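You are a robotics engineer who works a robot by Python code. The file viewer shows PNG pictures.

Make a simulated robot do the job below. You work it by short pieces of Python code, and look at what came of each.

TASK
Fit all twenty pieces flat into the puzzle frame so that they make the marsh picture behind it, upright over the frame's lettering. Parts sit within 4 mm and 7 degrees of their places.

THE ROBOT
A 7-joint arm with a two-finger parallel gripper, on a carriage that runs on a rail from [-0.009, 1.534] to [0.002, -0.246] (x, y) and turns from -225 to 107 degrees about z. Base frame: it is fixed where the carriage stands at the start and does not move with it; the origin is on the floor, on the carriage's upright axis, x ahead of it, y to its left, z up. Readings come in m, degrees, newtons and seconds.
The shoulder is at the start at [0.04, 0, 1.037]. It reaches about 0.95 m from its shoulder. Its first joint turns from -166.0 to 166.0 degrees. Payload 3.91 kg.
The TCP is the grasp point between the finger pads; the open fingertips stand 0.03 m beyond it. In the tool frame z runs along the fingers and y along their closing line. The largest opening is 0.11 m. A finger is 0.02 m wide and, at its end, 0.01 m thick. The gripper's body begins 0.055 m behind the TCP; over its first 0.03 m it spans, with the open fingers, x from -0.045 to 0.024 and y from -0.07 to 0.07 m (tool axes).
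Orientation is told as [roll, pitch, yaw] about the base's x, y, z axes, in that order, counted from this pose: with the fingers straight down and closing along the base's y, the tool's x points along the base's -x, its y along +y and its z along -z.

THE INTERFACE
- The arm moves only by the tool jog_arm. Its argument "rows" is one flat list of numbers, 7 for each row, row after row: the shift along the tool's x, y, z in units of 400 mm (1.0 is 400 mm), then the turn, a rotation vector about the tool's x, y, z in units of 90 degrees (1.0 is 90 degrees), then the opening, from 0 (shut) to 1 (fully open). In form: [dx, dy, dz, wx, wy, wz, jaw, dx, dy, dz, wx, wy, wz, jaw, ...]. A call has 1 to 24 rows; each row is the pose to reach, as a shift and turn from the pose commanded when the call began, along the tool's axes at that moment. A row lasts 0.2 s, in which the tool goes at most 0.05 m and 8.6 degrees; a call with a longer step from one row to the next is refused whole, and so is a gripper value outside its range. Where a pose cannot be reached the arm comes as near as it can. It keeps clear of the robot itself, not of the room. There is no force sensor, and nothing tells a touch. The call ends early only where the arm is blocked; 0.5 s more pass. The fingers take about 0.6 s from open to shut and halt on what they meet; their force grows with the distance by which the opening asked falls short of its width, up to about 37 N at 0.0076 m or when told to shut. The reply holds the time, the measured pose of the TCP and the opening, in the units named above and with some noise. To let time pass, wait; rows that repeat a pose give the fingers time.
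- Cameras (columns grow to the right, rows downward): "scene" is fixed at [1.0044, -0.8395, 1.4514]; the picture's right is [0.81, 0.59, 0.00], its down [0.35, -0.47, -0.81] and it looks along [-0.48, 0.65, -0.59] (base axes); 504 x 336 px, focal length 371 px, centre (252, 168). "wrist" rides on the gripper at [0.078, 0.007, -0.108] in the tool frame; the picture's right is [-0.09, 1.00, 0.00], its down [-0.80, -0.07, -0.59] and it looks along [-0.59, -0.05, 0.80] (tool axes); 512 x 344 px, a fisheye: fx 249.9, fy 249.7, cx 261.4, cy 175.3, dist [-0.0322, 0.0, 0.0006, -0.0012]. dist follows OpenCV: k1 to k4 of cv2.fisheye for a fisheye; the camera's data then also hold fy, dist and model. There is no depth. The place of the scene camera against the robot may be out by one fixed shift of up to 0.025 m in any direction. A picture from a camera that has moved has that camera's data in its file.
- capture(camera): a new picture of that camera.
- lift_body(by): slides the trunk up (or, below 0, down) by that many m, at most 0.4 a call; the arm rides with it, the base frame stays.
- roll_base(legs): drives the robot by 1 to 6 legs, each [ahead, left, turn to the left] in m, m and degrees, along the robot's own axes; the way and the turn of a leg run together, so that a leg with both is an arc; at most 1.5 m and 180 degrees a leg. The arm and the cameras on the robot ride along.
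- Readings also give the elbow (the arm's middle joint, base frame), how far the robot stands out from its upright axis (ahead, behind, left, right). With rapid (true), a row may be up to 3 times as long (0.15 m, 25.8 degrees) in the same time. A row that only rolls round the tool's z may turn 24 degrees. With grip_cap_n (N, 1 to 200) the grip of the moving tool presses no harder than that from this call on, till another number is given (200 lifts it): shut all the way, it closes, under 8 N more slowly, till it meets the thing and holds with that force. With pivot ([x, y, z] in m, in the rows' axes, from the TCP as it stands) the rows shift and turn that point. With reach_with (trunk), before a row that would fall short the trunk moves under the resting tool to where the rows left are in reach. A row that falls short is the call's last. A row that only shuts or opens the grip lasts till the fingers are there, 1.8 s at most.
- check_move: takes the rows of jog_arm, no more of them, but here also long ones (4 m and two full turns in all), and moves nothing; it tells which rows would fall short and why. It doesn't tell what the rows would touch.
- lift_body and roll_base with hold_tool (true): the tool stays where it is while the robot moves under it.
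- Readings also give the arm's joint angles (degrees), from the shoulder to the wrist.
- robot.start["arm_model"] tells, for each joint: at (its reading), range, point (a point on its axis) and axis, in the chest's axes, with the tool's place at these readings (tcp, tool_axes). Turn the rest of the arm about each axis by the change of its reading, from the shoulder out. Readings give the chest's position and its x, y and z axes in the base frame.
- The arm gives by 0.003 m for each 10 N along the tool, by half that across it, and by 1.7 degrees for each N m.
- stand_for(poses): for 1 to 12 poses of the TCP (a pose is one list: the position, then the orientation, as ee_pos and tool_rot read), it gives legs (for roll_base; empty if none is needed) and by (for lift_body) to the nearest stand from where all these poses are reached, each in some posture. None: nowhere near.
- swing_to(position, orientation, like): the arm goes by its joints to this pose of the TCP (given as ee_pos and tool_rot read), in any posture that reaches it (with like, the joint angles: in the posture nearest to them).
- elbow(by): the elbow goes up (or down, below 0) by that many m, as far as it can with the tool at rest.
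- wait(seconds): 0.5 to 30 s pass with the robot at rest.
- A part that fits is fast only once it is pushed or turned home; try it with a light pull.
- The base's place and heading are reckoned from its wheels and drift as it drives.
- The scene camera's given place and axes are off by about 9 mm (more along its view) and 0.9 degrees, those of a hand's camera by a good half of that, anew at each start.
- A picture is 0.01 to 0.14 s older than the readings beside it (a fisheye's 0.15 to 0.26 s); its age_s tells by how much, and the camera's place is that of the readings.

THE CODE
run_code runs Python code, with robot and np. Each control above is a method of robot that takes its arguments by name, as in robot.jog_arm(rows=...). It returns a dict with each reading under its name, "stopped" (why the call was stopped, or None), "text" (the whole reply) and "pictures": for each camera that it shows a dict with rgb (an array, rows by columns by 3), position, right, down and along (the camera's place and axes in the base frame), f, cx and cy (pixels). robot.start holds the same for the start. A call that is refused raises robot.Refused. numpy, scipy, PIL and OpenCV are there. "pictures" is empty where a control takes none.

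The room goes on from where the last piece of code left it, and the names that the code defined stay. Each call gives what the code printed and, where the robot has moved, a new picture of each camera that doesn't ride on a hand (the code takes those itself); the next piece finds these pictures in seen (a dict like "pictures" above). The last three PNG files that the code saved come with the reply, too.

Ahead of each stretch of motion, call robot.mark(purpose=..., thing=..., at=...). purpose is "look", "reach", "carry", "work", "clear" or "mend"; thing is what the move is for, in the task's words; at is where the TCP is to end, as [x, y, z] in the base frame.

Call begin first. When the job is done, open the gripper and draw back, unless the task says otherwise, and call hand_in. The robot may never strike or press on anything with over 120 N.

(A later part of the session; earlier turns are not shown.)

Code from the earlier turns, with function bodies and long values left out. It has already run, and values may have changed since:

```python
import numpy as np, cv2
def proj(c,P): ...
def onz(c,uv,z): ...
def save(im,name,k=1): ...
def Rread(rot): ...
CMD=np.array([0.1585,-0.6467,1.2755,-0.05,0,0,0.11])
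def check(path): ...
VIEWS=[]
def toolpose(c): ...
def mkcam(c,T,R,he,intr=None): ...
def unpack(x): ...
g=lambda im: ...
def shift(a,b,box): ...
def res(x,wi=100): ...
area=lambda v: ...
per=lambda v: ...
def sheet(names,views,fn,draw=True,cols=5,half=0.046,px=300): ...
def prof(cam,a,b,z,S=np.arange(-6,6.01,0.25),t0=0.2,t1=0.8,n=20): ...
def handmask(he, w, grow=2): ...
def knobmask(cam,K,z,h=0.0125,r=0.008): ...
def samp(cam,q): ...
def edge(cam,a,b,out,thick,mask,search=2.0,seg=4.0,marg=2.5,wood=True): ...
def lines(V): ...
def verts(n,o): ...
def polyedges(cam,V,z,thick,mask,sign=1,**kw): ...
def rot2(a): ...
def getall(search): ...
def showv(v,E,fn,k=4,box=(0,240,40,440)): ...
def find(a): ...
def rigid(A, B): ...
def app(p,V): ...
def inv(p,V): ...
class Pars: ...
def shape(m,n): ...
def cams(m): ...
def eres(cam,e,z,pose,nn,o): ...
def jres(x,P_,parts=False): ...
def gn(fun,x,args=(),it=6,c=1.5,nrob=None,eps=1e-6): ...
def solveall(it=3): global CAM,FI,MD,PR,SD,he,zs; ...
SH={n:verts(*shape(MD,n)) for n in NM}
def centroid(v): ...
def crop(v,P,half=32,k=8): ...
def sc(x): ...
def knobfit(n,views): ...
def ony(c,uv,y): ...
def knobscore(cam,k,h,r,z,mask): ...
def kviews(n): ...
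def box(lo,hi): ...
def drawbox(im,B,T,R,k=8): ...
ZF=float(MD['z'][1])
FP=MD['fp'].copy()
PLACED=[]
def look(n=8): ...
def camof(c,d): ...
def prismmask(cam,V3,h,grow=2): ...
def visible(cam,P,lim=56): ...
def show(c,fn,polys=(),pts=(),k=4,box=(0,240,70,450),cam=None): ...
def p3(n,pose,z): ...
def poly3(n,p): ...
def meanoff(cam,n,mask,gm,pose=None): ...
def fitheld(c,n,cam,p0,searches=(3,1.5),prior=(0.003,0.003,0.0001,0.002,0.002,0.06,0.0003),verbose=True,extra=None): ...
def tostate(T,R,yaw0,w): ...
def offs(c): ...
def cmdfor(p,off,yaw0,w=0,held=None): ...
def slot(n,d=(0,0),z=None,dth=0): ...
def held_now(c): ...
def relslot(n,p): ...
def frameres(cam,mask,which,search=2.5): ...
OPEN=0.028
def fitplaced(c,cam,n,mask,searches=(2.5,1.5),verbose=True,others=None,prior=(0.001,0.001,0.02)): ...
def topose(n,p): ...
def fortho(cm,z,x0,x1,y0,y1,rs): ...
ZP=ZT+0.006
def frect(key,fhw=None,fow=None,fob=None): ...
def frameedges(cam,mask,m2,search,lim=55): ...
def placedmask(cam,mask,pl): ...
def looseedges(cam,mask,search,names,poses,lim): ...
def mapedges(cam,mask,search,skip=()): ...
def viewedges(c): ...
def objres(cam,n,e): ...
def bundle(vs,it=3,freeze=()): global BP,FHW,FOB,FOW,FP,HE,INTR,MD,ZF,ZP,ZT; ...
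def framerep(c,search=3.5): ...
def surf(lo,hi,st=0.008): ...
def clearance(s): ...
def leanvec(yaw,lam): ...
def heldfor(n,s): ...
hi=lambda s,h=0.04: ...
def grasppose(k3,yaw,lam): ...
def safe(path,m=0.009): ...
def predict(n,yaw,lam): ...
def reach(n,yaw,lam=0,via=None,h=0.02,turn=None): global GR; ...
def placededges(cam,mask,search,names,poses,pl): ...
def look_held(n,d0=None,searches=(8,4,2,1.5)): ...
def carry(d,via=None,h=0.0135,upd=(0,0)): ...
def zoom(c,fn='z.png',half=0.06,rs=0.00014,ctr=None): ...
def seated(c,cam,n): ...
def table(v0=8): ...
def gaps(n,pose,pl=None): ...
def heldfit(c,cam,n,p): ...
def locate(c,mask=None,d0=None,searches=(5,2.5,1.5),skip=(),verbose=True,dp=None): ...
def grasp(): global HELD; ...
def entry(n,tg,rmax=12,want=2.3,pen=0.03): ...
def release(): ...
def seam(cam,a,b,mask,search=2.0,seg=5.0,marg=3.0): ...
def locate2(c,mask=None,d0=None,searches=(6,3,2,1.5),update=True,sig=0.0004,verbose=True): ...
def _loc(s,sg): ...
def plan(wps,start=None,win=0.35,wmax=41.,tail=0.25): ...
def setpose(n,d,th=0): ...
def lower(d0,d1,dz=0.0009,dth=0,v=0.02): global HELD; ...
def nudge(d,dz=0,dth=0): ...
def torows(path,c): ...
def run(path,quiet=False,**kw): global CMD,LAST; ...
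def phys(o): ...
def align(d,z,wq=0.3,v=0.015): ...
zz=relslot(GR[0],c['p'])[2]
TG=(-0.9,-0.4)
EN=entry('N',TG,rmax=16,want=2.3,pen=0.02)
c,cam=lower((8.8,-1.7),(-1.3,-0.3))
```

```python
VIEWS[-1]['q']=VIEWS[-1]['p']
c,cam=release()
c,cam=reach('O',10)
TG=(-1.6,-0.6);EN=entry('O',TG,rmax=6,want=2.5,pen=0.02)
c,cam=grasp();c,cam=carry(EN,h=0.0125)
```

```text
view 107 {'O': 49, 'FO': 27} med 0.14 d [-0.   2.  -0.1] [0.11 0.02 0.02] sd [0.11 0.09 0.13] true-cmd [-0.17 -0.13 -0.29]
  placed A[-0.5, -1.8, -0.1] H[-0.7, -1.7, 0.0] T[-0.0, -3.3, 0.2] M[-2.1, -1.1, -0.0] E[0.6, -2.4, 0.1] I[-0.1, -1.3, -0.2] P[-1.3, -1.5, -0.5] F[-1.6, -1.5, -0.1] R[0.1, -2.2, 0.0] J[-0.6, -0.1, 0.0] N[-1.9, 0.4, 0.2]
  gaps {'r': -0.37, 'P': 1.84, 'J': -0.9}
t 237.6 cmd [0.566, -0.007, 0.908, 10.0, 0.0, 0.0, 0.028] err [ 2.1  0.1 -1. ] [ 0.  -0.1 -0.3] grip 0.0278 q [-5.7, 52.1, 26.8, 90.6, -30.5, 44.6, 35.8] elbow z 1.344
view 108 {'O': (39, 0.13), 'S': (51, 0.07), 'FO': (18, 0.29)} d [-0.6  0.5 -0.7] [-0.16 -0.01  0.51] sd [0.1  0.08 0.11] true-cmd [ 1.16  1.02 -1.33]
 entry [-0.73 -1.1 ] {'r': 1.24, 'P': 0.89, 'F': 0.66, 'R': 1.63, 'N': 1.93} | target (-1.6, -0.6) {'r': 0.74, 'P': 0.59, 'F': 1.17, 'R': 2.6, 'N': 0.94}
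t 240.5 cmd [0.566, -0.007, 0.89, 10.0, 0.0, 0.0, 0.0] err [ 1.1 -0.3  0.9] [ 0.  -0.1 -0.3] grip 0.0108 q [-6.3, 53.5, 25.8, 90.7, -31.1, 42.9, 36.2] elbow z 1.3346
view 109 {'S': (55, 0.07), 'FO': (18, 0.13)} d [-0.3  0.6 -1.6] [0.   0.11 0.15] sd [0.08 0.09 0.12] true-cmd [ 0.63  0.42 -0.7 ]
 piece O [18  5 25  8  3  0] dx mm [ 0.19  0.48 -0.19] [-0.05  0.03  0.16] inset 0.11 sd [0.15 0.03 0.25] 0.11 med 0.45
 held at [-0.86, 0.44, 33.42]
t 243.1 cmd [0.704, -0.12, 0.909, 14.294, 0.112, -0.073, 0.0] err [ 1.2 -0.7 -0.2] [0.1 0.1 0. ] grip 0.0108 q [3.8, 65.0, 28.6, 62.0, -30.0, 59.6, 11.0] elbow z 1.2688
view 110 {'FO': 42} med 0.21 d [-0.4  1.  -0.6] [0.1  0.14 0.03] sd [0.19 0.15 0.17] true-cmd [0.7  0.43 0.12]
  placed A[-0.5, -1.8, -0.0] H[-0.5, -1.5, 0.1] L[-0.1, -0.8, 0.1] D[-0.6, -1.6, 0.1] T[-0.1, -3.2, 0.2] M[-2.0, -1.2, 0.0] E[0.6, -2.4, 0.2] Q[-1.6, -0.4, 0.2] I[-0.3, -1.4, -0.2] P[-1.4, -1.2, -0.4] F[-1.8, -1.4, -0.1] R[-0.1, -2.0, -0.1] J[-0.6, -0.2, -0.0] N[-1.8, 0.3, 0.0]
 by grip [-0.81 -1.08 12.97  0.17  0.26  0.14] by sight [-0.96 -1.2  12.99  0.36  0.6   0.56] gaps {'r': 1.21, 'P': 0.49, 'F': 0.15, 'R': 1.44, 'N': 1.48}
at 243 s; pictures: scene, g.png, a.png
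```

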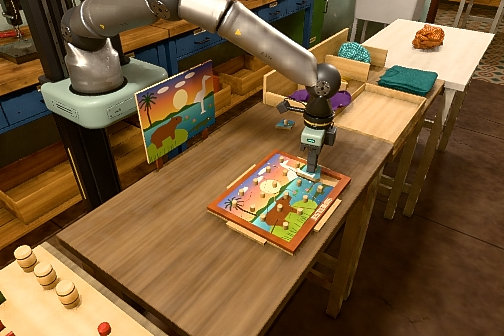

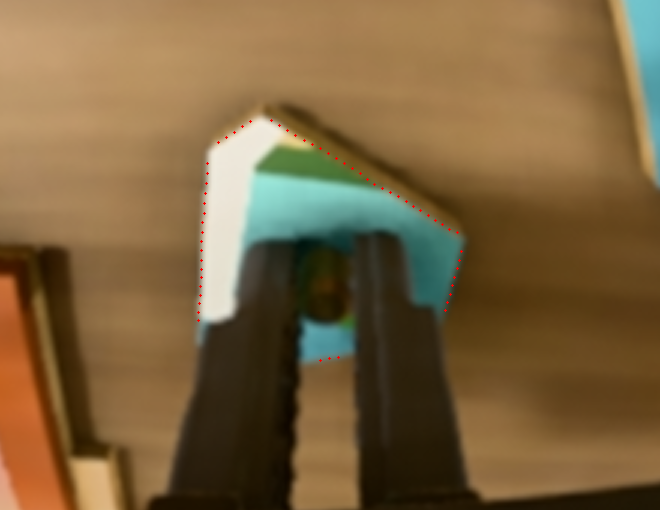

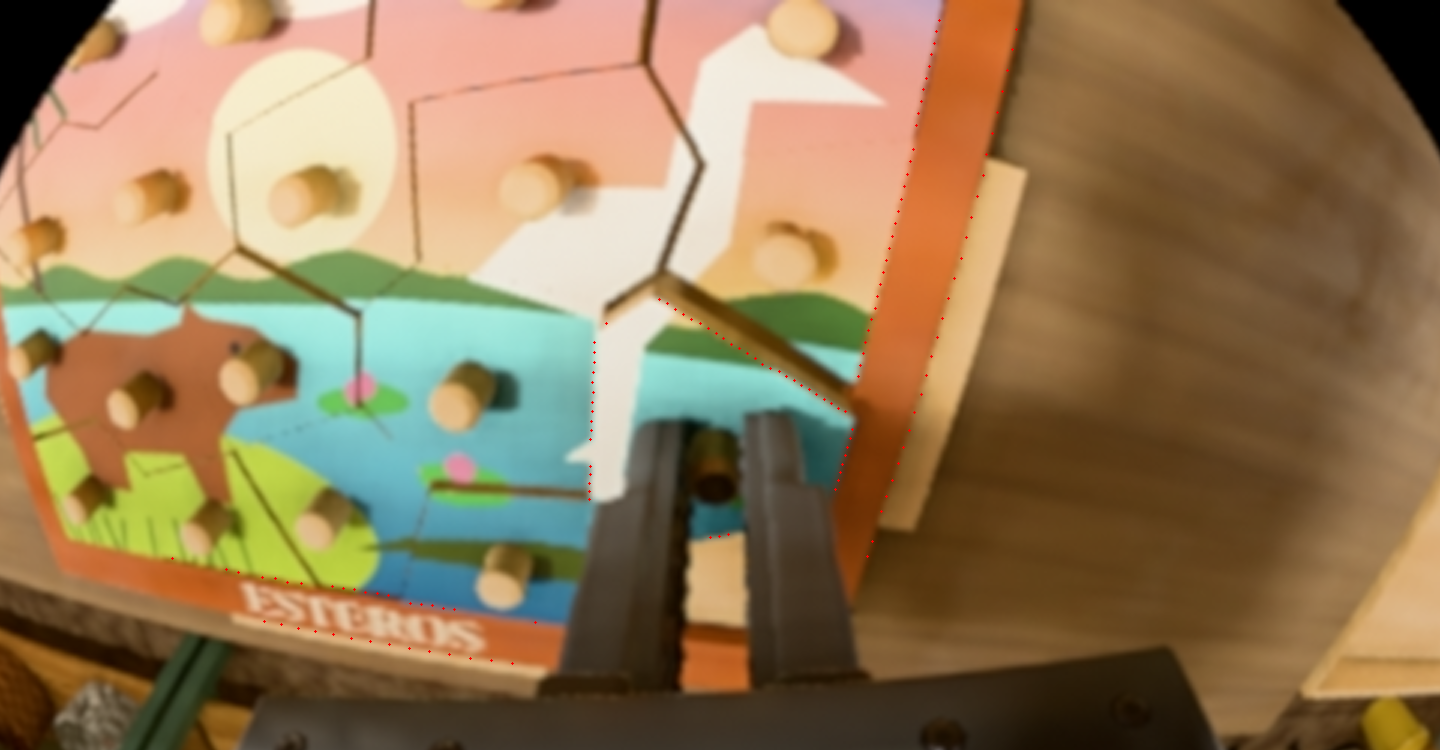

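```python
c,cam=align((-0.6,-0.9),9.0)
n=GR[0];g_=gaps(n,topose(n,c['p']));print(g_,phys(g_))
if phys(g_)>0.8:
    c,cam=nudge((0,0),dz=-3.0)
    cur=relslot(n,c['p'])
    if cur[2]<7: c,cam=nudge((np.clip(-1.8-cur[0],-1.5,1),np.clip(-0.5-cur[1],-0.6,0.6)),dz=0.9-cur[2])
```

```text
t 244.0 cmd [0.704, -0.12, 0.905, 14.028, 0.111, -0.074, 0.0] err [ 0.5 -1.6  0.9] [0.1 0.1 0.3] grip 0.0108 q [3.7, 65.5, 28.4, 61.9, -30.0, 59.3, 11.0] elbow z 1.2646
view 111 {'FO': 41} med 0.17 d [ 0.2  1.4 -0.1] [0.08 0.09 0.05] sd [0.18 0.14 0.17] true-cmd [ 0.98  0.22 -0.27]
  placed A[-0.6, -1.8, -0.0] H[-0.4, -1.4, 0.2] L[-0.1, -0.8, 0.1] D[-0.6, -1.6, 0.1] T[-0.2, -3.2, 0.3] M[-2.0, -1.3, 0.1] E[0.5, -2.4, 0.3] Q[-1.8, -0.4, 0.2] I[-0.4, -1.4, -0.2] P[-1.4, -1.2, -0.5] F[-1.7, -1.3, -0.0] R[-0.2, -2.0, -0.1] J[-0.7, -0.2, -0.0] N[-1.7, 0.3, -0.1]
 by grip [-0.29 -1.08  8.6   0.15  0.28  0.14] by sight [-0.97 -1.24  8.67  0.41  0.5   1.4 ] gaps {'r': 1.06, 'P': 0.3, 'F': -0.32, 'R': 1.21, 'N': 1.07}
 if flat [ 4.18  1.2   0.11  0.   -0.01  0.95] gaps {'r': -1.28, 'P': 5.83, 'F': 2.25, 'R': -0.93, 'N': 4.93}
{'r': 1.1885070404738518, 'P': 1.096409013911781, 'F': 0.37388597710383276, 'R': 0.886139952804732, 'N': 2.044855149859637} 1.3738859771038328
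t 244.9 cmd [0.704, -0.12, 0.902, 14.028, 0.111, -0.074, 0.0] err [ 1.8 -1.6 -0. ] [0.1 0.1 0.3] grip 0.0108 q [3.7, 65.8, 28.3, 61.7, -30.1, 59.2, 11.0] elbow z 1.2622
view 112 {'FO': 40} med 0.2 d [-0.1  1.8  0.1] [0.1  0.1  0.08] sd [0.18 0.14 0.17] true-cmd [ 1.34 -0.37 -0.18]
  placed A[-0.7, -1.9, -0.0] H[-0.4, -1.4, 0.2] L[-0.1, -0.8, 0.1] D[-0.7, -1.7, 0.1] T[-0.2, -3.1, 0.3] M[-1.9, -1.3, 0.1] E[0.4, -2.4, 0.3] Q[-1.8, -0.3, 0.2] I[-0.4, -1.4, -0.2] P[-1.4, -1.1, -0.5] F[-1.8, -1.2, 0.0] R[-0.3, -1.9, -0.1] J[-0.7, -0.2, -0.0] N[-1.6, 0.3, -0.1]
 by grip [ 0.07 -1.69  5.7   0.13  0.29  0.14] by sight [-0.46 -1.81  5.73  0.29  0.5   0.95] gaps {'r': 1.73, 'P': 0.27, 'F': -0.77, 'R': 0.38, 'N': 1.84}
 if flat [ 2.94 -1.44  0.17  0.04  0.05  0.56] gaps {'r': 1.46, 'P': 3.1, 'F': -0.28, 'R': -1.86, 'N': 4.9}
t 246.0 cmd [0.702, -0.119, 0.897, 14.028, 0.111, -0.074, 0.0] err [-0.1 -1.8  1.1] [0.1 0.1 0.3] grip 0.0108 q [3.6, 65.9, 28.1, 62.3, -30.1, 58.5, 11.3] elbow z 1.2622
view 113 {'FO': 30} med 0.18 d [-0.2  1.7 -0.6] [0.05 0.07 0.1 ] sd [0.18 0.13 0.17] true-cmd [ 0.4   0.36 -0.05]
  placed A[-0.7, -1.9, -0.0] H[-0.3, -1.3, 0.2] L[-0.1, -0.8, 0.1] D[-0.6, -1.7, 0.0] T[-0.3, -3.2, 0.3] M[-1.9, -1.3, 0.0] E[0.3, -2.4, 0.3] Q[-1.8, -0.3, 0.1] I[-0.5, -1.4, -0.2] P[-1.4, -1.1, -0.5] F[-1.7, -1.2, -0.0] R[-0.3, -1.8, -0.1] J[-0.8, -0.2, -0.0] N[-1.6, 0.3, -0.2]
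 by grip [-2.36 -0.36  1.02  0.1   0.27  0.14] by sight [-1.48 -0.34  1.02  0.08  0.34  0.16] gaps {'r': 0.44, 'P': 0.64, 'F': 1.06, 'R': 2.19, 'N': 0.47}
 if flat [-0.88 -0.3   0.11  0.01 -0.    0.21] gaps {'r': 0.39, 'P': 1.1, 'F': 1.07, 'R': 1.77, 'N': 0.98}
at 246 s; pictures: scene, z.png
```

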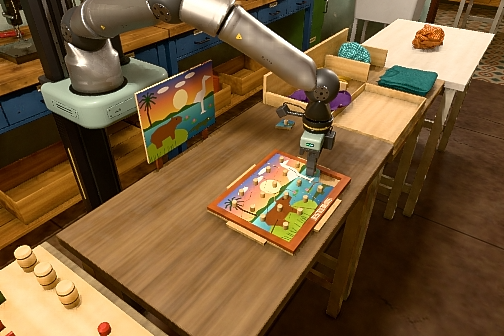

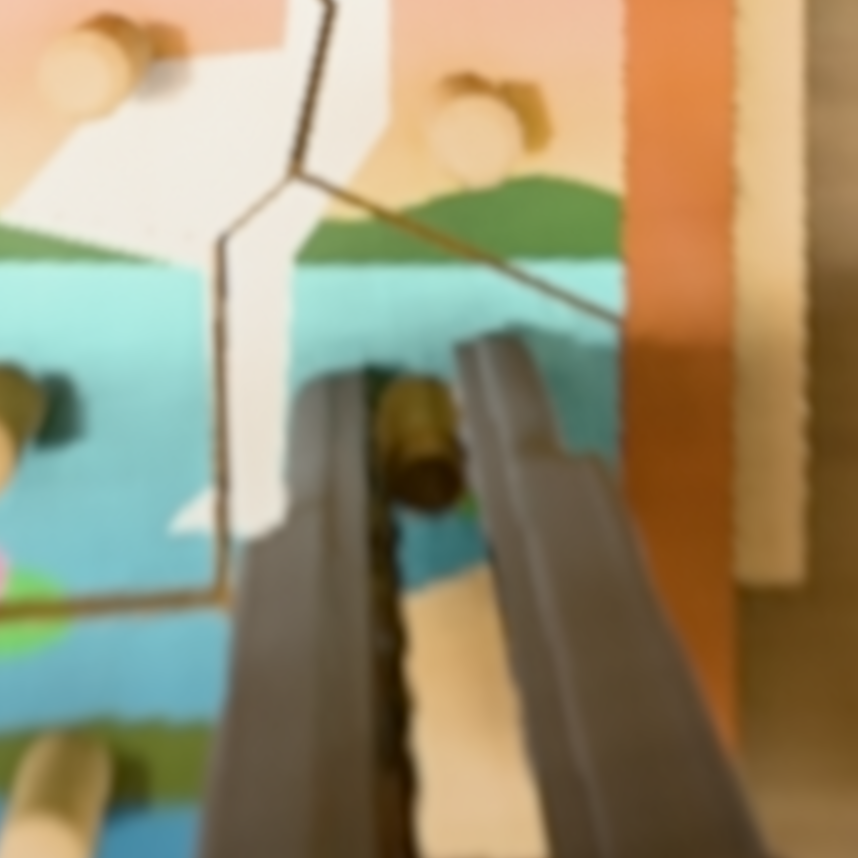

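```python
c,cam=release()
c,cam=reach('S',95)
TG=(-0.3,-0.4);EN=entry('S',TG,rmax=4,want=2.5,pen=0.02)
c,cam=grasp();c,cam=carry(EN,h=0.013)
```

```text
view 114 {'FO': 24} med 0.19 d [ 0.3  1.5 -0.2] [0.11 0.02 0.02] sd [0.17 0.13 0.18] true-cmd [ 0.58  0.43 -0.02]
  placed A[-0.7, -1.9, -0.0] H[-0.3, -1.3, 0.2] L[-0.1, -0.8, 0.1] D[-0.6, -1.7, -0.0] T[-0.3, -3.2, 0.3] M[-1.8, -1.4, 0.0] E[0.3, -2.4, 0.3] Q[-1.6, -0.2, 0.1] I[-0.7, -1.4, -0.2] P[-1.0, -1.0, -0.5] F[-1.6, -1.3, 0.0] R[-0.2, -1.9, 0.0] J[-0.8, -0.2, -0.1] N[-1.5, 0.3, -0.1] O[-2.5, -0.5, -0.3]
  gaps {'r': 0.6, 'P': -0.58, 'F': 0.97, 'R': 2.9, 'N': -0.45}
t 250.2 cmd [0.515, 0.07, 0.908, 95.0, 0.0, 0.0, 0.028] err [ 1.5 -1.8  0.1] [-0.1 -0.1 -0.1] grip 0.0279 q [-3.7, 57.2, 43.8, 92.7, -48.7, 50.9, -28.2] elbow z 1.3203
view 115 {'S': (32, 0.09)} d [-0.4  0.5 -0.4] [-0.06  0.1  -0.01] sd [0.13 0.18 0.39] true-cmd [ 1.13 -0.91 -0.97]
 entry [-1.45 -1.36] {'b': 1.59, 'r': 1.51, 'R': 0.95, 'O': 0.87} | target (-0.3, -0.4) {'b': 0.44, 'r': 0.54, 'R': 1.74, 'O': 2.3}
t 252.6 cmd [0.515, 0.071, 0.89, 95.0, 0.0, -0.0, 0.0] err [ 1.3 -1.7 -0.2] [-0.1 -0.1 -0.1] grip 0.0107 q [-4.6, 58.7, 42.5, 92.4, -49.6, 49.4, -27.5] elbow z 1.3112
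view 116 {} d [-0.4  0.5 -0.4] [-0.05  0.1  -0.  ] sd [0.8 0.8 0.8] true-cmd [ 1.4  -1.47 -0.34]
 piece S [16  4  3 24] dx mm [ 0.08  0.68 -0.14] [ 0.   -0.02  0.1 ] inset 0.09 sd [0.07 0.38 0.62] 0.2 med 0.36
 held at [-1.31, -0.14, 33.36]
t 256.6 cmd [0.744, -0.114, 0.909, 3.464, 0.166, 0.128, 0.0] err [ 1.  -1.1 -0.3] [-0.2 -0.1  0. ] grip 0.0107 q [-0.7, 72.5, 26.3, 44.3, -27.2, 67.7, 16.6] elbow z 1.2184
view 117 {'FO': 45} med 0.3 d [-0.7  1.4 -1.6] [-0.   -0.06  0.22] sd [0.19 0.14 0.2 ] true-cmd [-0.27  0.22 -2.26]
  placed H[0.0, -1.2, 0.2] L[0.0, -0.8, 0.1] D[-0.5, -1.8, 0.1] T[0.1, -3.0, 0.2] M[-1.3, -1.6, 0.0] E[0.4, -2.2, 0.3] Q[-1.7, -0.5, 0.2] P[-0.6, -1.2, -0.4] F[-1.9, -1.7, -0.1] R[-0.1, -2.3, 0.0] N[-2.0, -0.5, 0.2] O[-2.7, -1.1, -0.1]
 by grip [-2.64 -0.73 10.91 -0.07 -0.14  0.4 ] by sight [-3.1  -0.86 10.91 -0.16 -0.16 -0.05] gaps {'b': 3.22, 'r': 0.97, 'R': 2.1, 'O': 0.07}
at 257 s; pictures: scene, g.png, a.png
```

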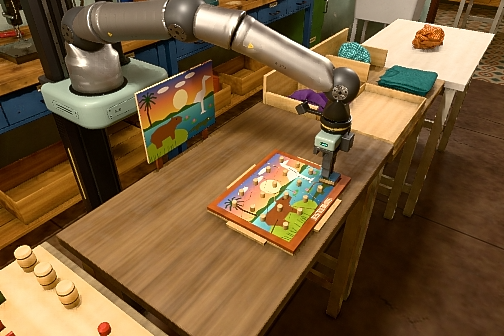

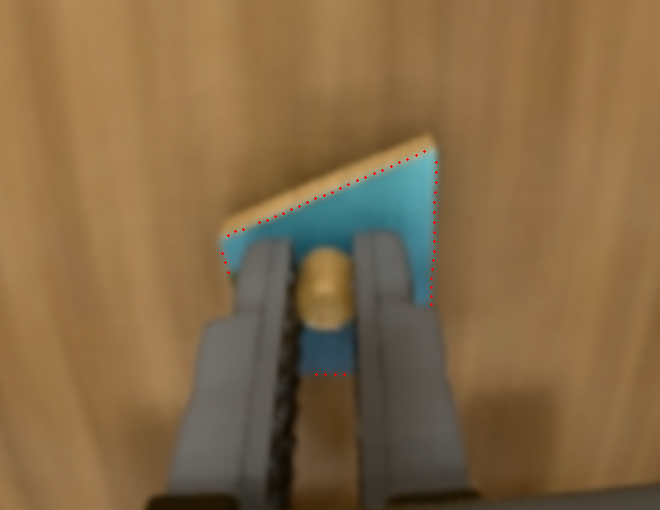

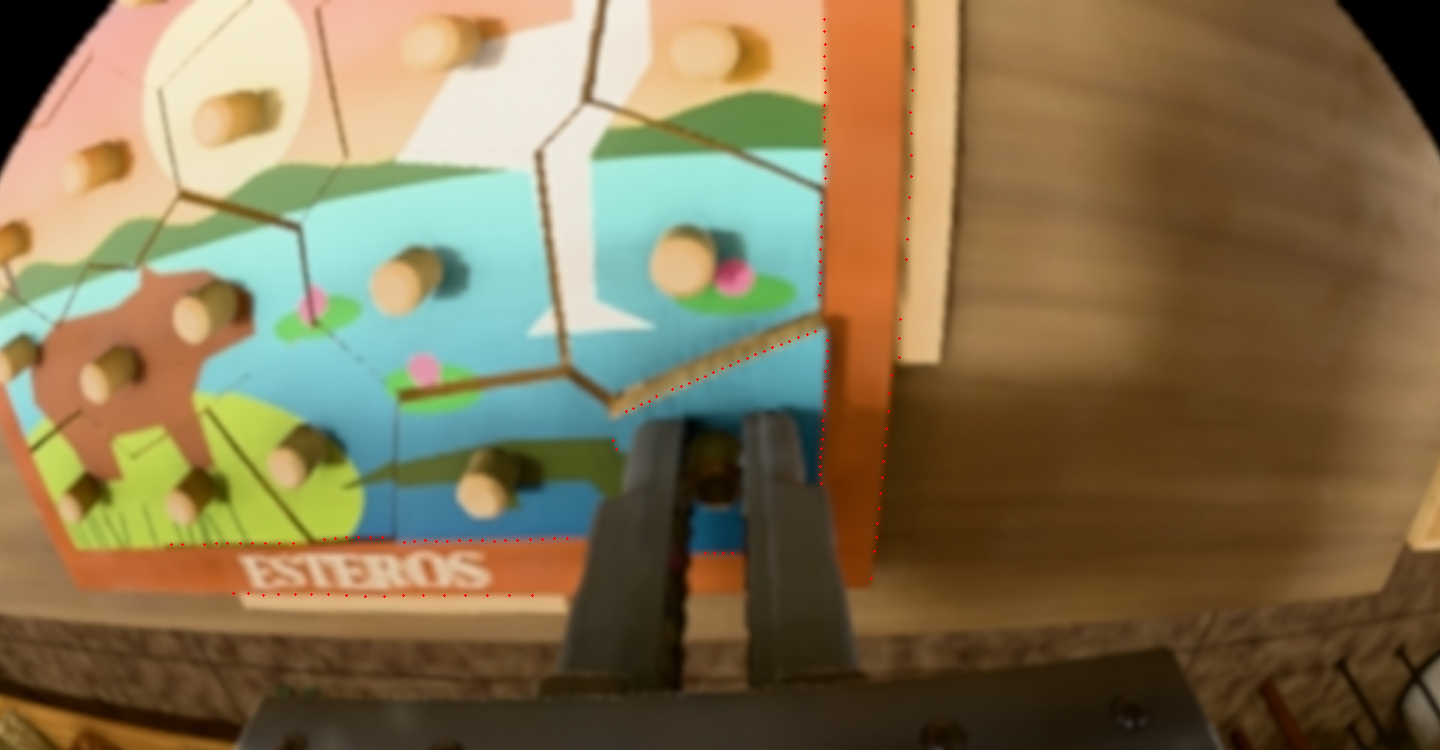

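```python
_fe=frameedges
def frameedges(cam,mask,m2,search,lim=55):
    E=_fe(cam,mask,m2,search,lim)
    if 'FO' in E:
        e=E['FO'];L=inv(FP,onz(cam,e[:,:2],ZF)[:,:2]);i=e[:,4].astype(int)
        cleat=np.where(i%2==1,np.abs(L[:,0])<0.06,np.abs(L[:,1])<0.07)
        if search>2.1: e=e[~cleat] if (~cleat).sum()>8 else e
        E['FO']=e
    return E
setpose('N',(-1.6,0.3));setpose('O',(-2.2,-0.45));setpose('R',(-0.1,-1.9));setpose('F',(-1.7,-1.3))
cam=locate2(c,c['mask'],d0=c['d']+[0,0.0007,0,0,0,-0.003],searches=(4,3,2.5,1.2,1.2));c['p']=held_now(c)
c['q']=fitheld(c,'S',cam,c['p'],prior=(0.001,0.001,0.0002,0.004,0.004,0.02,0.0002));print(relslot('S',c['p']),relslot('S',c['q']),gaps('S',topose('S',c['p'])))
show(c,'a.png',pts=[*c['E'].values(),*c['EP'].values(),c['eh']],k=4,box=(0,230,120,380));EN=entry('S',TG,rmax=3,want=2.5,pen=0.02)
```

```text
view 117 {'FO': 36} med 0.23 d [-0.4  1.8 -1.1] [0.05 0.13 0.07] sd [0.19 0.14 0.2 ] true-cmd [ 0.04  0.67 -1.74]
  placed H[0.0, -1.2, 0.2] L[0.1, -0.8, 0.1] D[-0.5, -1.7, 0.1] T[-0.1, -3.1, 0.2] M[-1.3, -1.4, -0.0] E[0.3, -2.1, 0.3] Q[-1.7, -0.3, 0.2] P[-0.4, -0.8, -0.3] F[-1.8, -1.5, -0.2] R[0.2, -2.1, -0.0] N[-1.9, 0.3, 0.1] O[-2.4, -0.5, -0.1]
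 piece S [16  4  2 23] dx mm [-0.46 -0.12  0.  ] [-0.09 -0.03 -0.46] inset -0.01 sd [0.15 0.08 0.2 ] 0.22 med 0.21
[-2.43 -0.26 11.43 -0.02  0.05  0.26] [-2.9  -0.38 11.44 -0.11  0.02 -0.2 ] {'b': 2.498154835848629, 'r': 0.2758730880448035, 'R': 2.4532817757737524, 'O': 0.17139676332311726}
 entry [-1.26 -1.55] {'b': 1.41, 'r': 1.69, 'R': 1.05, 'O': 0.89} | target (-0.3, -0.4) {'b': 0.44, 'r': 0.54, 'R': 2.05, 'O': 2.22}
at 257 s; pictures: a.png
```

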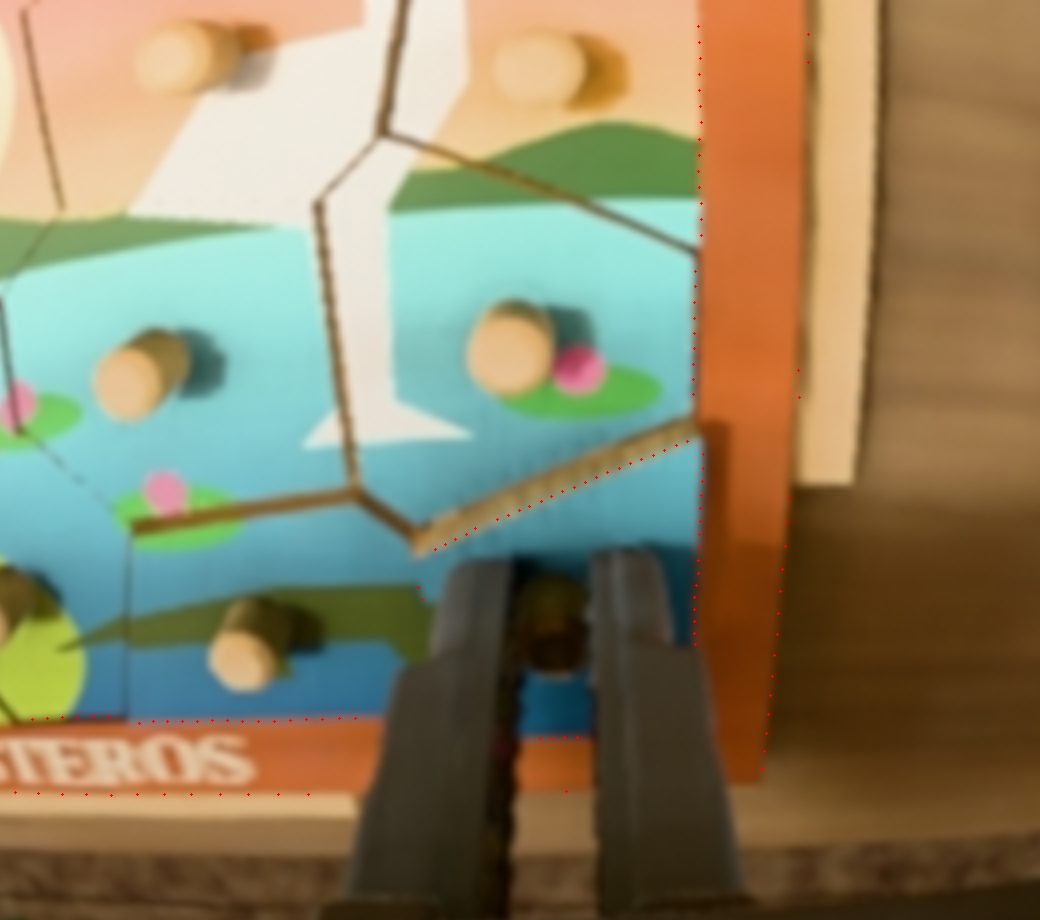

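```python
def freeedge(cc,n,i):
    cm=camof(cc,cc['d']);V=app(FP,SH[n]);nn,o=lines(V);hs=np.arange(-0.005,0.0051,0.0005);a,b=V[i],V[(i+1)%len(V)];t=np.linspace(0.35,0.85,12)[:,None]
    P=np.array([samp(cm,proj(cm,np.c_[a+(b-a)*t+nn[i]*h,np.full(12,ZP)])).mean(0) for h in hs]);k=P[:,2]-P[:,0]
    print(cc['id'],dict(zip((hs*1e3).round(1).tolist(),k.round().tolist())))
freeedge(c,'O',4);freeedge(VIEWS[114],'O',4)
c['q']=c['p']
c,cam=align((-1.1,-1.2),9.0)
```

```text
117 {-5.0: 66.0, -4.5: 64.0, -4.0: 57.0, -3.5: 43.0, -3.0: 22.0, -2.5: -5.0, -2.0: -32.0, -1.5: -54.0, -1.0: -67.0, -0.5: -74.0, -0.0: -75.0, 0.5: -72.0, 1.0: -65.0, 1.5: -52.0, 2.0: -32.0, 2.5: -6.0, 3.0: 20.0, 3.5: 43.0, 4.0: 60.0, 4.5: 70.0, 5.0: 74.0}
114 {-5.0: 46.0, -4.5: 40.0, -4.0: 28.0, -3.5: 11.0, -3.0: -10.0, -2.5: -32.0, -2.0: -53.0, -1.5: -71.0, -1.0: -83.0, -0.5: -91.0, -0.0: -96.0, 0.5: -99.0, 1.0: -100.0, 1.5: -101.0, 2.0: -102.0, 2.5: -102.0, 3.0: -103.0, 3.5: -104.0, 4.0: -104.0, 4.5: -105.0, 5.0: -105.0}
t 257.5 cmd [0.746, -0.115, 0.906, 3.204, 0.167, 0.127, 0.0] err [ 3.1 -1.4 -0.1] [-0.2 -0.1 -0.2] grip 0.0107 q [-0.8, 73.1, 26.2, 43.1, -27.1, 68.1, 16.6] elbow z 1.217
view 118 {'FO': 35} med 0.19 d [-1.1  1.3 -0.6] [0.06 0.06 0.04] sd [0.19 0.14 0.2 ] true-cmd [ 0.83 -0.32 -0.31]
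  placed H[0.0, -1.2, 0.2] L[0.1, -0.8, 0.1] D[-0.5, -1.8, 0.1] T[-0.2, -3.1, 0.1] M[-1.3, -1.4, -0.0] E[0.2, -2.0, 0.3] Q[-1.5, -0.2, 0.3] P[-0.3, -0.8, -0.2] F[-1.8, -1.5, -0.3] R[0.4, -2.1, 0.0] N[-1.8, 0.4, 0.2] O[-2.4, -0.5, -0.1]
 by grip [-2.600e-01 -2.190e+00  1.043e+01 -1.000e-02 -5.000e-02 -2.600e-01] by sight [-0.71 -2.19 10.44 -0.08 -0.06 -0.45] gaps {'b': 0.67, 'r': 2.1, 'R': 0.16, 'O': 1.12}
 if flat [ 4.08 -1.72  0.1   0.   -0.   -0.18] gaps {'b': -4.01, 'r': 1.78, 'R': 0.07, 'O': 5.78}
at 257 s; pictures: scene, z.png
```

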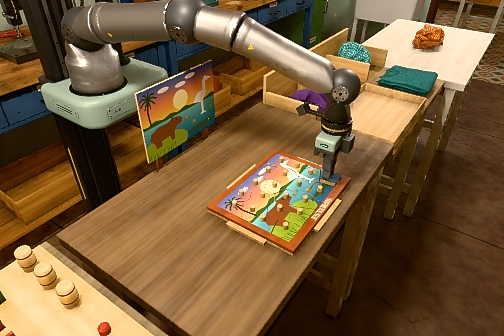

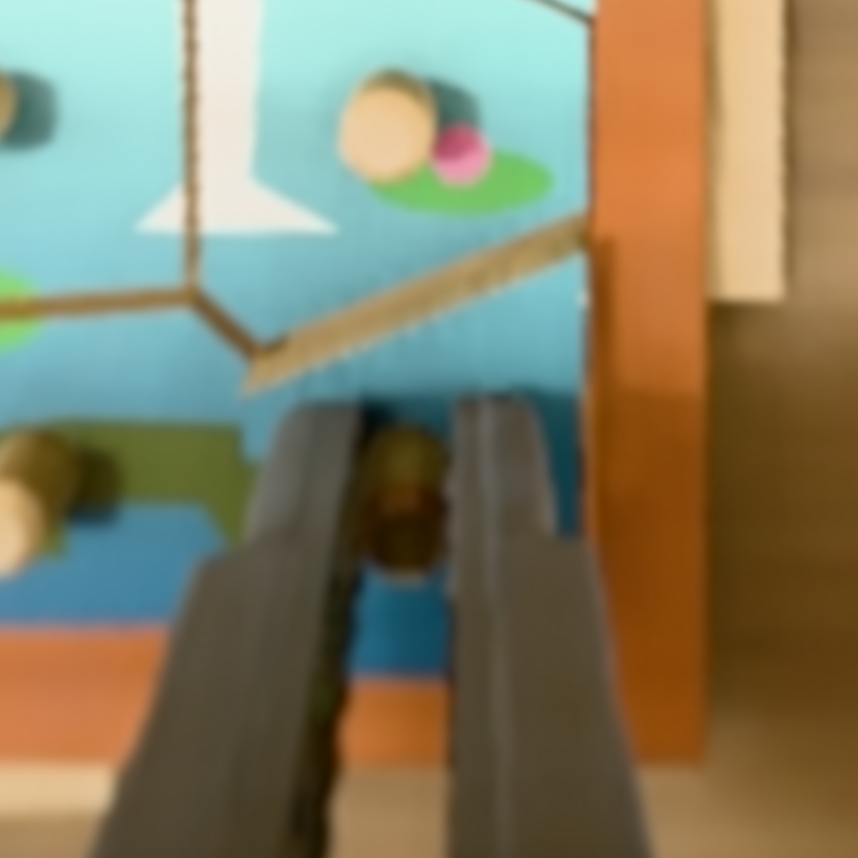

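```python
import inspect
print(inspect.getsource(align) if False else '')
c,cam=align((-1.2,-1.3),9.0)
g=gaps('S',topose('S',c['p']))
print(g, phys(g))
print(relslot('S',c['p']))
zoom(c)
```

```text
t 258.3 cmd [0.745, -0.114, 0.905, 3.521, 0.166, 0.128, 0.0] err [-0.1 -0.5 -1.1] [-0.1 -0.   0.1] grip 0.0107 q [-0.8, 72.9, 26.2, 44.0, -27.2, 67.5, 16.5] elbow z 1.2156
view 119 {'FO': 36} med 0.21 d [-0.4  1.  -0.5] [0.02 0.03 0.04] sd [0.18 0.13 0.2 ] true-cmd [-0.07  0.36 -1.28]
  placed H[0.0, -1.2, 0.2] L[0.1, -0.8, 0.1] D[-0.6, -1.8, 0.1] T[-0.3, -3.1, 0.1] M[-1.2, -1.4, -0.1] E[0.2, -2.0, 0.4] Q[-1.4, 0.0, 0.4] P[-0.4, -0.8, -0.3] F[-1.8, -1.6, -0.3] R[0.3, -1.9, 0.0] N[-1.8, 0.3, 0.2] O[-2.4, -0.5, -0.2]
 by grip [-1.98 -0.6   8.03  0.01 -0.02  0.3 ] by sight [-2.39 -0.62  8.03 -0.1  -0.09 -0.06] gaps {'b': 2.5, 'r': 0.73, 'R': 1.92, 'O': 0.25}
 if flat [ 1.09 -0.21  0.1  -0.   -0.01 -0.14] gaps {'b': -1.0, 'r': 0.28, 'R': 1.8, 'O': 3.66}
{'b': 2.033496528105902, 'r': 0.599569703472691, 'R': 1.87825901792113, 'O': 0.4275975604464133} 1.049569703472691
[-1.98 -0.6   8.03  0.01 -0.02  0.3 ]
at 258 s; pictures: scene, z.png
```

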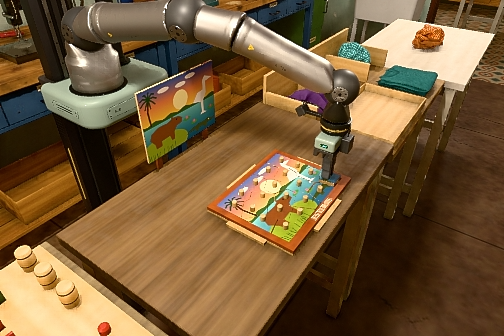

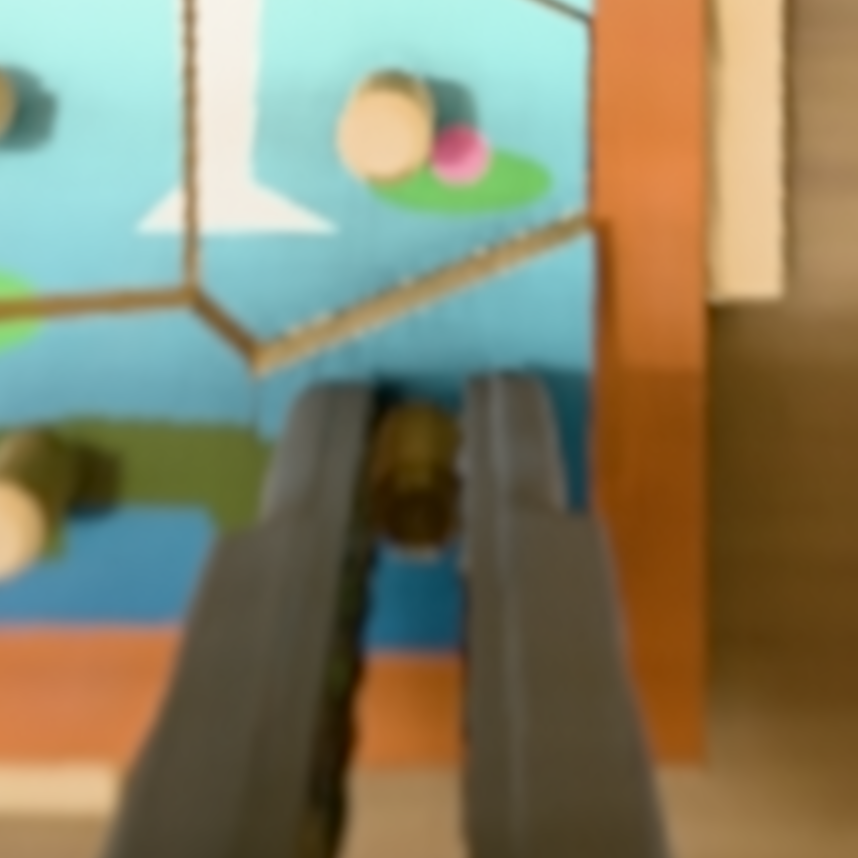

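```python
c,cam=nudge((0.3,-0.2),dz=-3.0)
print(relslot('S',c['p']))
zoom(c)
```

```text
t 259.2 cmd [0.745, -0.114, 0.902, 3.521, 0.166, 0.128, 0.0] err [-0.1 -1.8 -0.9] [-0.1 -0.   0.1] grip 0.0107 q [-0.8, 73.2, 26.1, 43.7, -27.2, 67.4, 16.4] elbow z 1.212
view 120 {'FO': 32} med 0.17 d [-0.2  1.8 -1. ] [0.08 0.08 0.04] sd [0.18 0.13 0.19] true-cmd [ 0.29  0.24 -1.12]
  placed H[-0.0, -1.2, 0.2] L[0.0, -0.8, 0.0] D[-0.6, -1.9, 0.0] T[-0.3, -3.2, 0.0] M[-1.2, -1.4, -0.2] E[0.1, -2.0, 0.4] Q[-1.5, 0.0, 0.4] P[-0.4, -0.8, -0.3] F[-1.8, -1.6, -0.3] R[0.4, -1.9, -0.1] N[-1.8, 0.4, 0.2] O[-2.4, -0.5, -0.2]
 by grip [-1.32 -0.9   5.19  0.05 -0.01  0.27] by sight [-1.53 -1.06  5.19 -0.07  0.05 -0.13] gaps {'b': 1.62, 'r': 1.14, 'R': 1.32, 'O': 0.85}
 if flat [ 1.18 -1.17  0.14 -0.02 -0.08 -0.42] gaps {'b': -1.2, 'r': 1.1, 'R': 0.71, 'O': 3.28}
[-1.32 -0.9   5.19  0.05 -0.01  0.27]
at 259 s; pictures: scene, z.png
```

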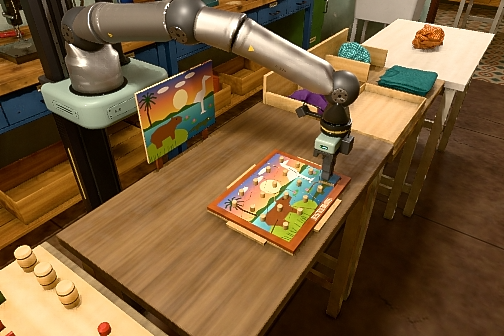

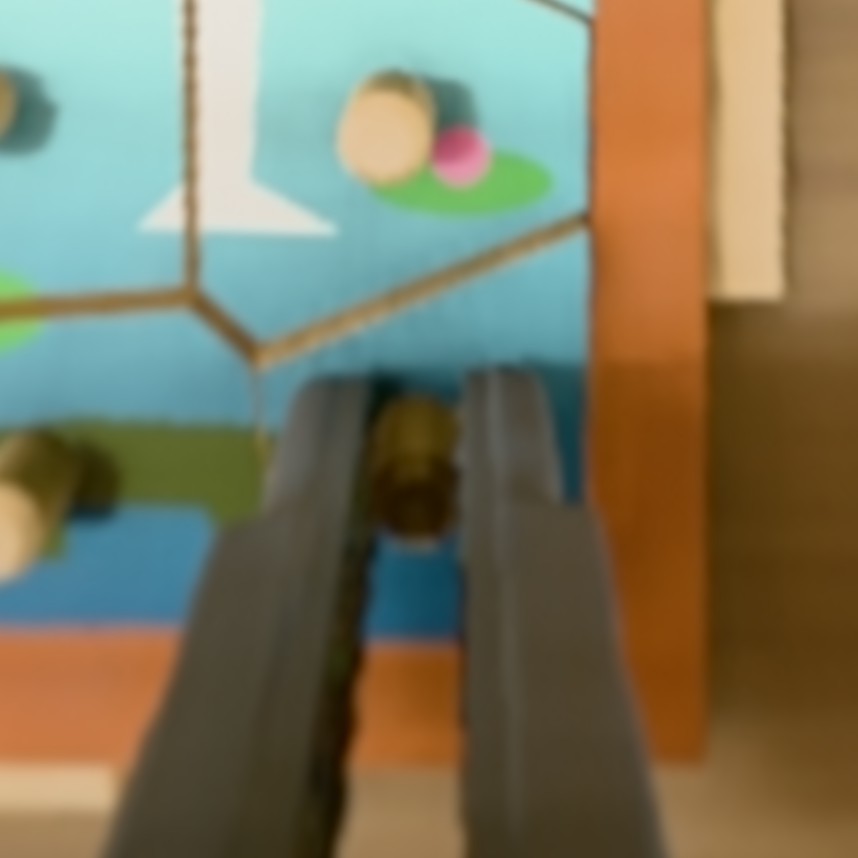

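```python
c,cam=nudge((0.6,0.3),dz=-4.3)
print(relslot('S',c['p']))
zoom(c)
```

```text
t 260.1 cmd [0.746, -0.114, 0.898, 3.521, 0.166, 0.128, 0.0] err [ 0.6 -2.4 -0.2] [-0.1 -0.   0.1] grip 0.0107 q [-0.9, 73.8, 26.0, 42.9, -27.2, 67.5, 16.2] elbow z 1.2102
view 121 {'FO': 33} med 0.14 d [-0.3  2.5 -1.9] [0.06 0.12 0.07] sd [0.17 0.12 0.18] true-cmd [ 1.   -0.14 -0.93]
  placed H[-0.0, -1.1, 0.2] L[-0.0, -0.8, 0.0] D[-0.6, -1.9, 0.1] T[-0.5, -3.2, 0.0] M[-1.2, -1.3, -0.2] E[0.1, -1.9, 0.4] Q[-1.4, 0.0, 0.4] P[-0.4, -0.7, -0.2] F[-1.8, -1.5, -0.3] R[0.4, -1.9, -0.0] N[-1.8, 0.4, 0.2] O[-2.4, -0.4, -0.2]
 by grip [-0.03 -1.01  1.08  0.01  0.02  0.27] by sight [-0.11 -0.92  1.06 -0.06  0.03  0.05] gaps {'b': 0.24, 'r': 1.04, 'R': 1.31, 'O': 2.13}
 if flat [ 0.54 -0.99  0.1   0.    0.   -0.58] gaps {'b': -0.62, 'r': 0.84, 'R': 0.94, 'O': 2.73}
[-0.03 -1.01  1.08  0.01  0.02  0.27]
at 260 s; pictures: scene, z.png
```

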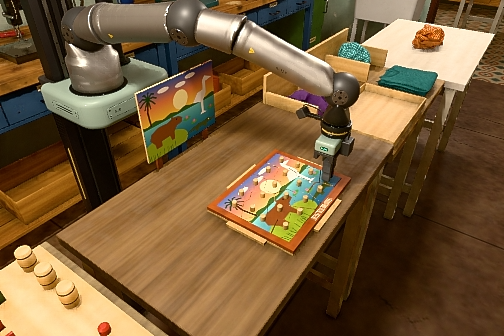

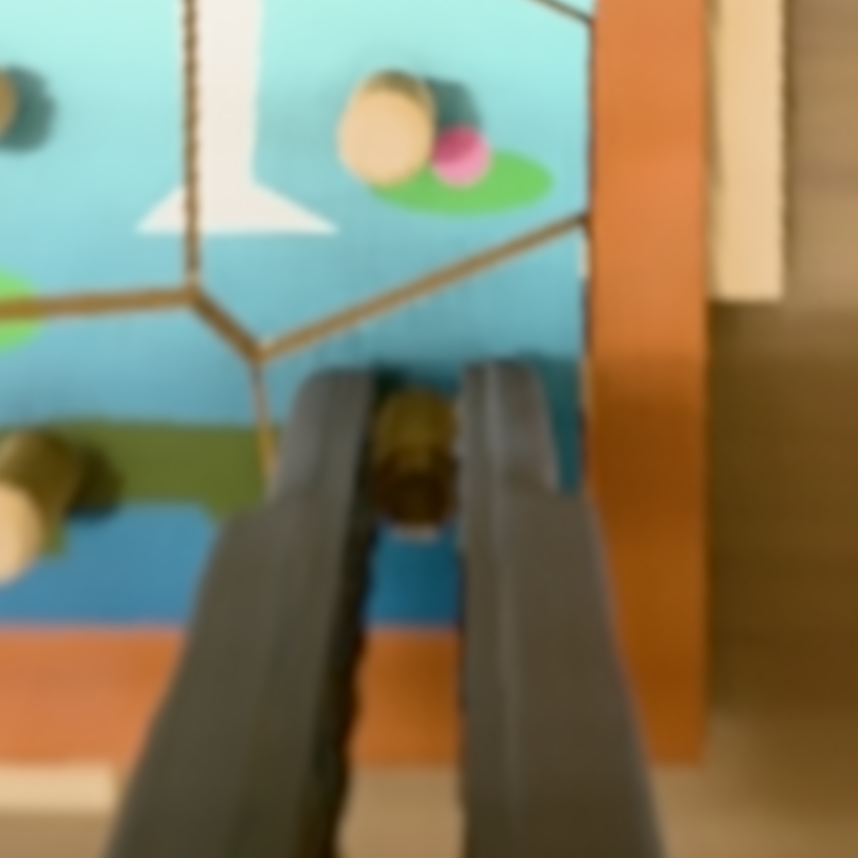

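```python
VIEWS[-1]['q']=VIEWS[-1]['p']
release()
print(CMD, PLACED)
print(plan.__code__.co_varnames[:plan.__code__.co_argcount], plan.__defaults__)
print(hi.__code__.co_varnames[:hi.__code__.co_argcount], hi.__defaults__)
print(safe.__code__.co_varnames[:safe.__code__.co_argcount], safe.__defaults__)
s1=np.array(CMD,float).copy(); s1[2]+=0.03
s2=np.array([0.65,-0.222,1.01,3.5,0.17,0.13,0.11])
path=plan([(s1,0.08),(s2,0.2)])
print(np.round(np.array(path),3))
print(safe(path))
```

```text
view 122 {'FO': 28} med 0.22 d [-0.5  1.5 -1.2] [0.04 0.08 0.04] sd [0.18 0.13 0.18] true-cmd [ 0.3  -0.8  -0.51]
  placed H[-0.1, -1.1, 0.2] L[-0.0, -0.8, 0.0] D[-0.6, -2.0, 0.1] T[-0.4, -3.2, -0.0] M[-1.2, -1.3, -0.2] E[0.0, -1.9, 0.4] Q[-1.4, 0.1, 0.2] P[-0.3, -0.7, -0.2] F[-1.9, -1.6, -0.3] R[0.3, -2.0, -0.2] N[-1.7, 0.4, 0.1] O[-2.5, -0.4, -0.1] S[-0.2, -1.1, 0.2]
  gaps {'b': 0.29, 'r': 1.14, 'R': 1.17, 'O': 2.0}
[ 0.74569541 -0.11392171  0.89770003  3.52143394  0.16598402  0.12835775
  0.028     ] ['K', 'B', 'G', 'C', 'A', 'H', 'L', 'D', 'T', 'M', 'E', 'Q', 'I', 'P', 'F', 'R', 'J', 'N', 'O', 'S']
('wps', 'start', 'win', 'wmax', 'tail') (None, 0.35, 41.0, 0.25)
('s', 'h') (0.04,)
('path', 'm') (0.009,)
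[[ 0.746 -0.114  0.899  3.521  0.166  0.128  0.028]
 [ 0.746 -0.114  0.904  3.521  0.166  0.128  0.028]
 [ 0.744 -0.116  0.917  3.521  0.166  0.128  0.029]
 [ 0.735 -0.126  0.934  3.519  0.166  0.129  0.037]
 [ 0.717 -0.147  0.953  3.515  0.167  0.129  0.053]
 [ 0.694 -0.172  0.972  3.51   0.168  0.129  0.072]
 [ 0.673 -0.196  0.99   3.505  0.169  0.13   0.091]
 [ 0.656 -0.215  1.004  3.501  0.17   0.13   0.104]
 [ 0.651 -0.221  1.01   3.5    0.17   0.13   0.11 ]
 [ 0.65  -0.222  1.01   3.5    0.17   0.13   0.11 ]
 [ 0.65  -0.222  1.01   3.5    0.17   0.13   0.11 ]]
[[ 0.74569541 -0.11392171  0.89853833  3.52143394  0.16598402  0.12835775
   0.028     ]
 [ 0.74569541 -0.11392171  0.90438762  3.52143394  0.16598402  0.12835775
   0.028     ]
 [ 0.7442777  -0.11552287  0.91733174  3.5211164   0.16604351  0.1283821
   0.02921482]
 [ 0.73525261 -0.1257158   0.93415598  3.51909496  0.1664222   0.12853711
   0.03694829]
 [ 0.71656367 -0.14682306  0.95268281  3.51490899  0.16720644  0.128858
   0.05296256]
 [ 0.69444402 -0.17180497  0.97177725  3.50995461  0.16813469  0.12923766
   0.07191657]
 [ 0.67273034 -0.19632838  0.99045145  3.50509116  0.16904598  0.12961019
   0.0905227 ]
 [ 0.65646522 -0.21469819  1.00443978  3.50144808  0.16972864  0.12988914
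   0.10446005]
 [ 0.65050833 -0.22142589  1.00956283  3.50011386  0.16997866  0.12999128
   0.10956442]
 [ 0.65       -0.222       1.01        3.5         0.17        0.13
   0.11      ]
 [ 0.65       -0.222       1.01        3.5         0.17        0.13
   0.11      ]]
at 261 s; pictures: scene
```

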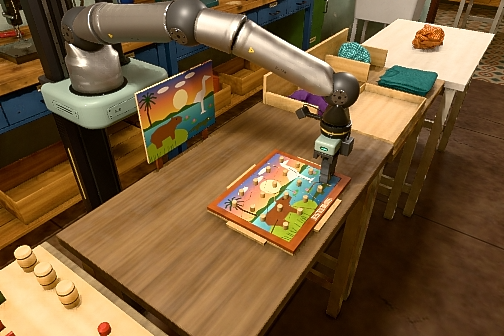

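```python
robot.mark(purpose="clear",thing="finished marsh puzzle",at=[0.65,-0.222,1.01])
run(path)
c=look()
print(type(c), c.keys() if isinstance(c,dict) else '')
from PIL import Image
im=np.clip(np.asarray(c['rgb']),0,255).astype(np.uint8)
Image.fromarray(im).resize((1536,1032),Image.BICUBIC).save('final_wrist.png')
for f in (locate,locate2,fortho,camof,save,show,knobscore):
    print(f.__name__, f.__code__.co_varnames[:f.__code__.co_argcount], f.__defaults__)
```

```text
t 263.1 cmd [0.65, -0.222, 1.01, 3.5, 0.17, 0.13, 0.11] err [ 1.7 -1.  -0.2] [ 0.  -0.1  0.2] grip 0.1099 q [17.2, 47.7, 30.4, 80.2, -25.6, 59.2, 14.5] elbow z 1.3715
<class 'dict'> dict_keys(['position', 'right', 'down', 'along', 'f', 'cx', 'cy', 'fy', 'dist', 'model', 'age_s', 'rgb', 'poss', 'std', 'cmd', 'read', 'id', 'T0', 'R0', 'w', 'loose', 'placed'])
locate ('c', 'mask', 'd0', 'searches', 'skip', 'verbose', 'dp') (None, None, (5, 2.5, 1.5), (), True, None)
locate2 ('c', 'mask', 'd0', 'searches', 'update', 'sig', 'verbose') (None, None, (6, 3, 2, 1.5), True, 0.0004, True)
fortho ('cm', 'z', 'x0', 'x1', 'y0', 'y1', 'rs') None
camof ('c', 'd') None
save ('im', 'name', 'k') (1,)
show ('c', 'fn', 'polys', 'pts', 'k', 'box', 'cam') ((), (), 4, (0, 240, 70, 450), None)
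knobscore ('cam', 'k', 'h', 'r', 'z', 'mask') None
at 263 s; pictures: scene, final_wrist.png
```

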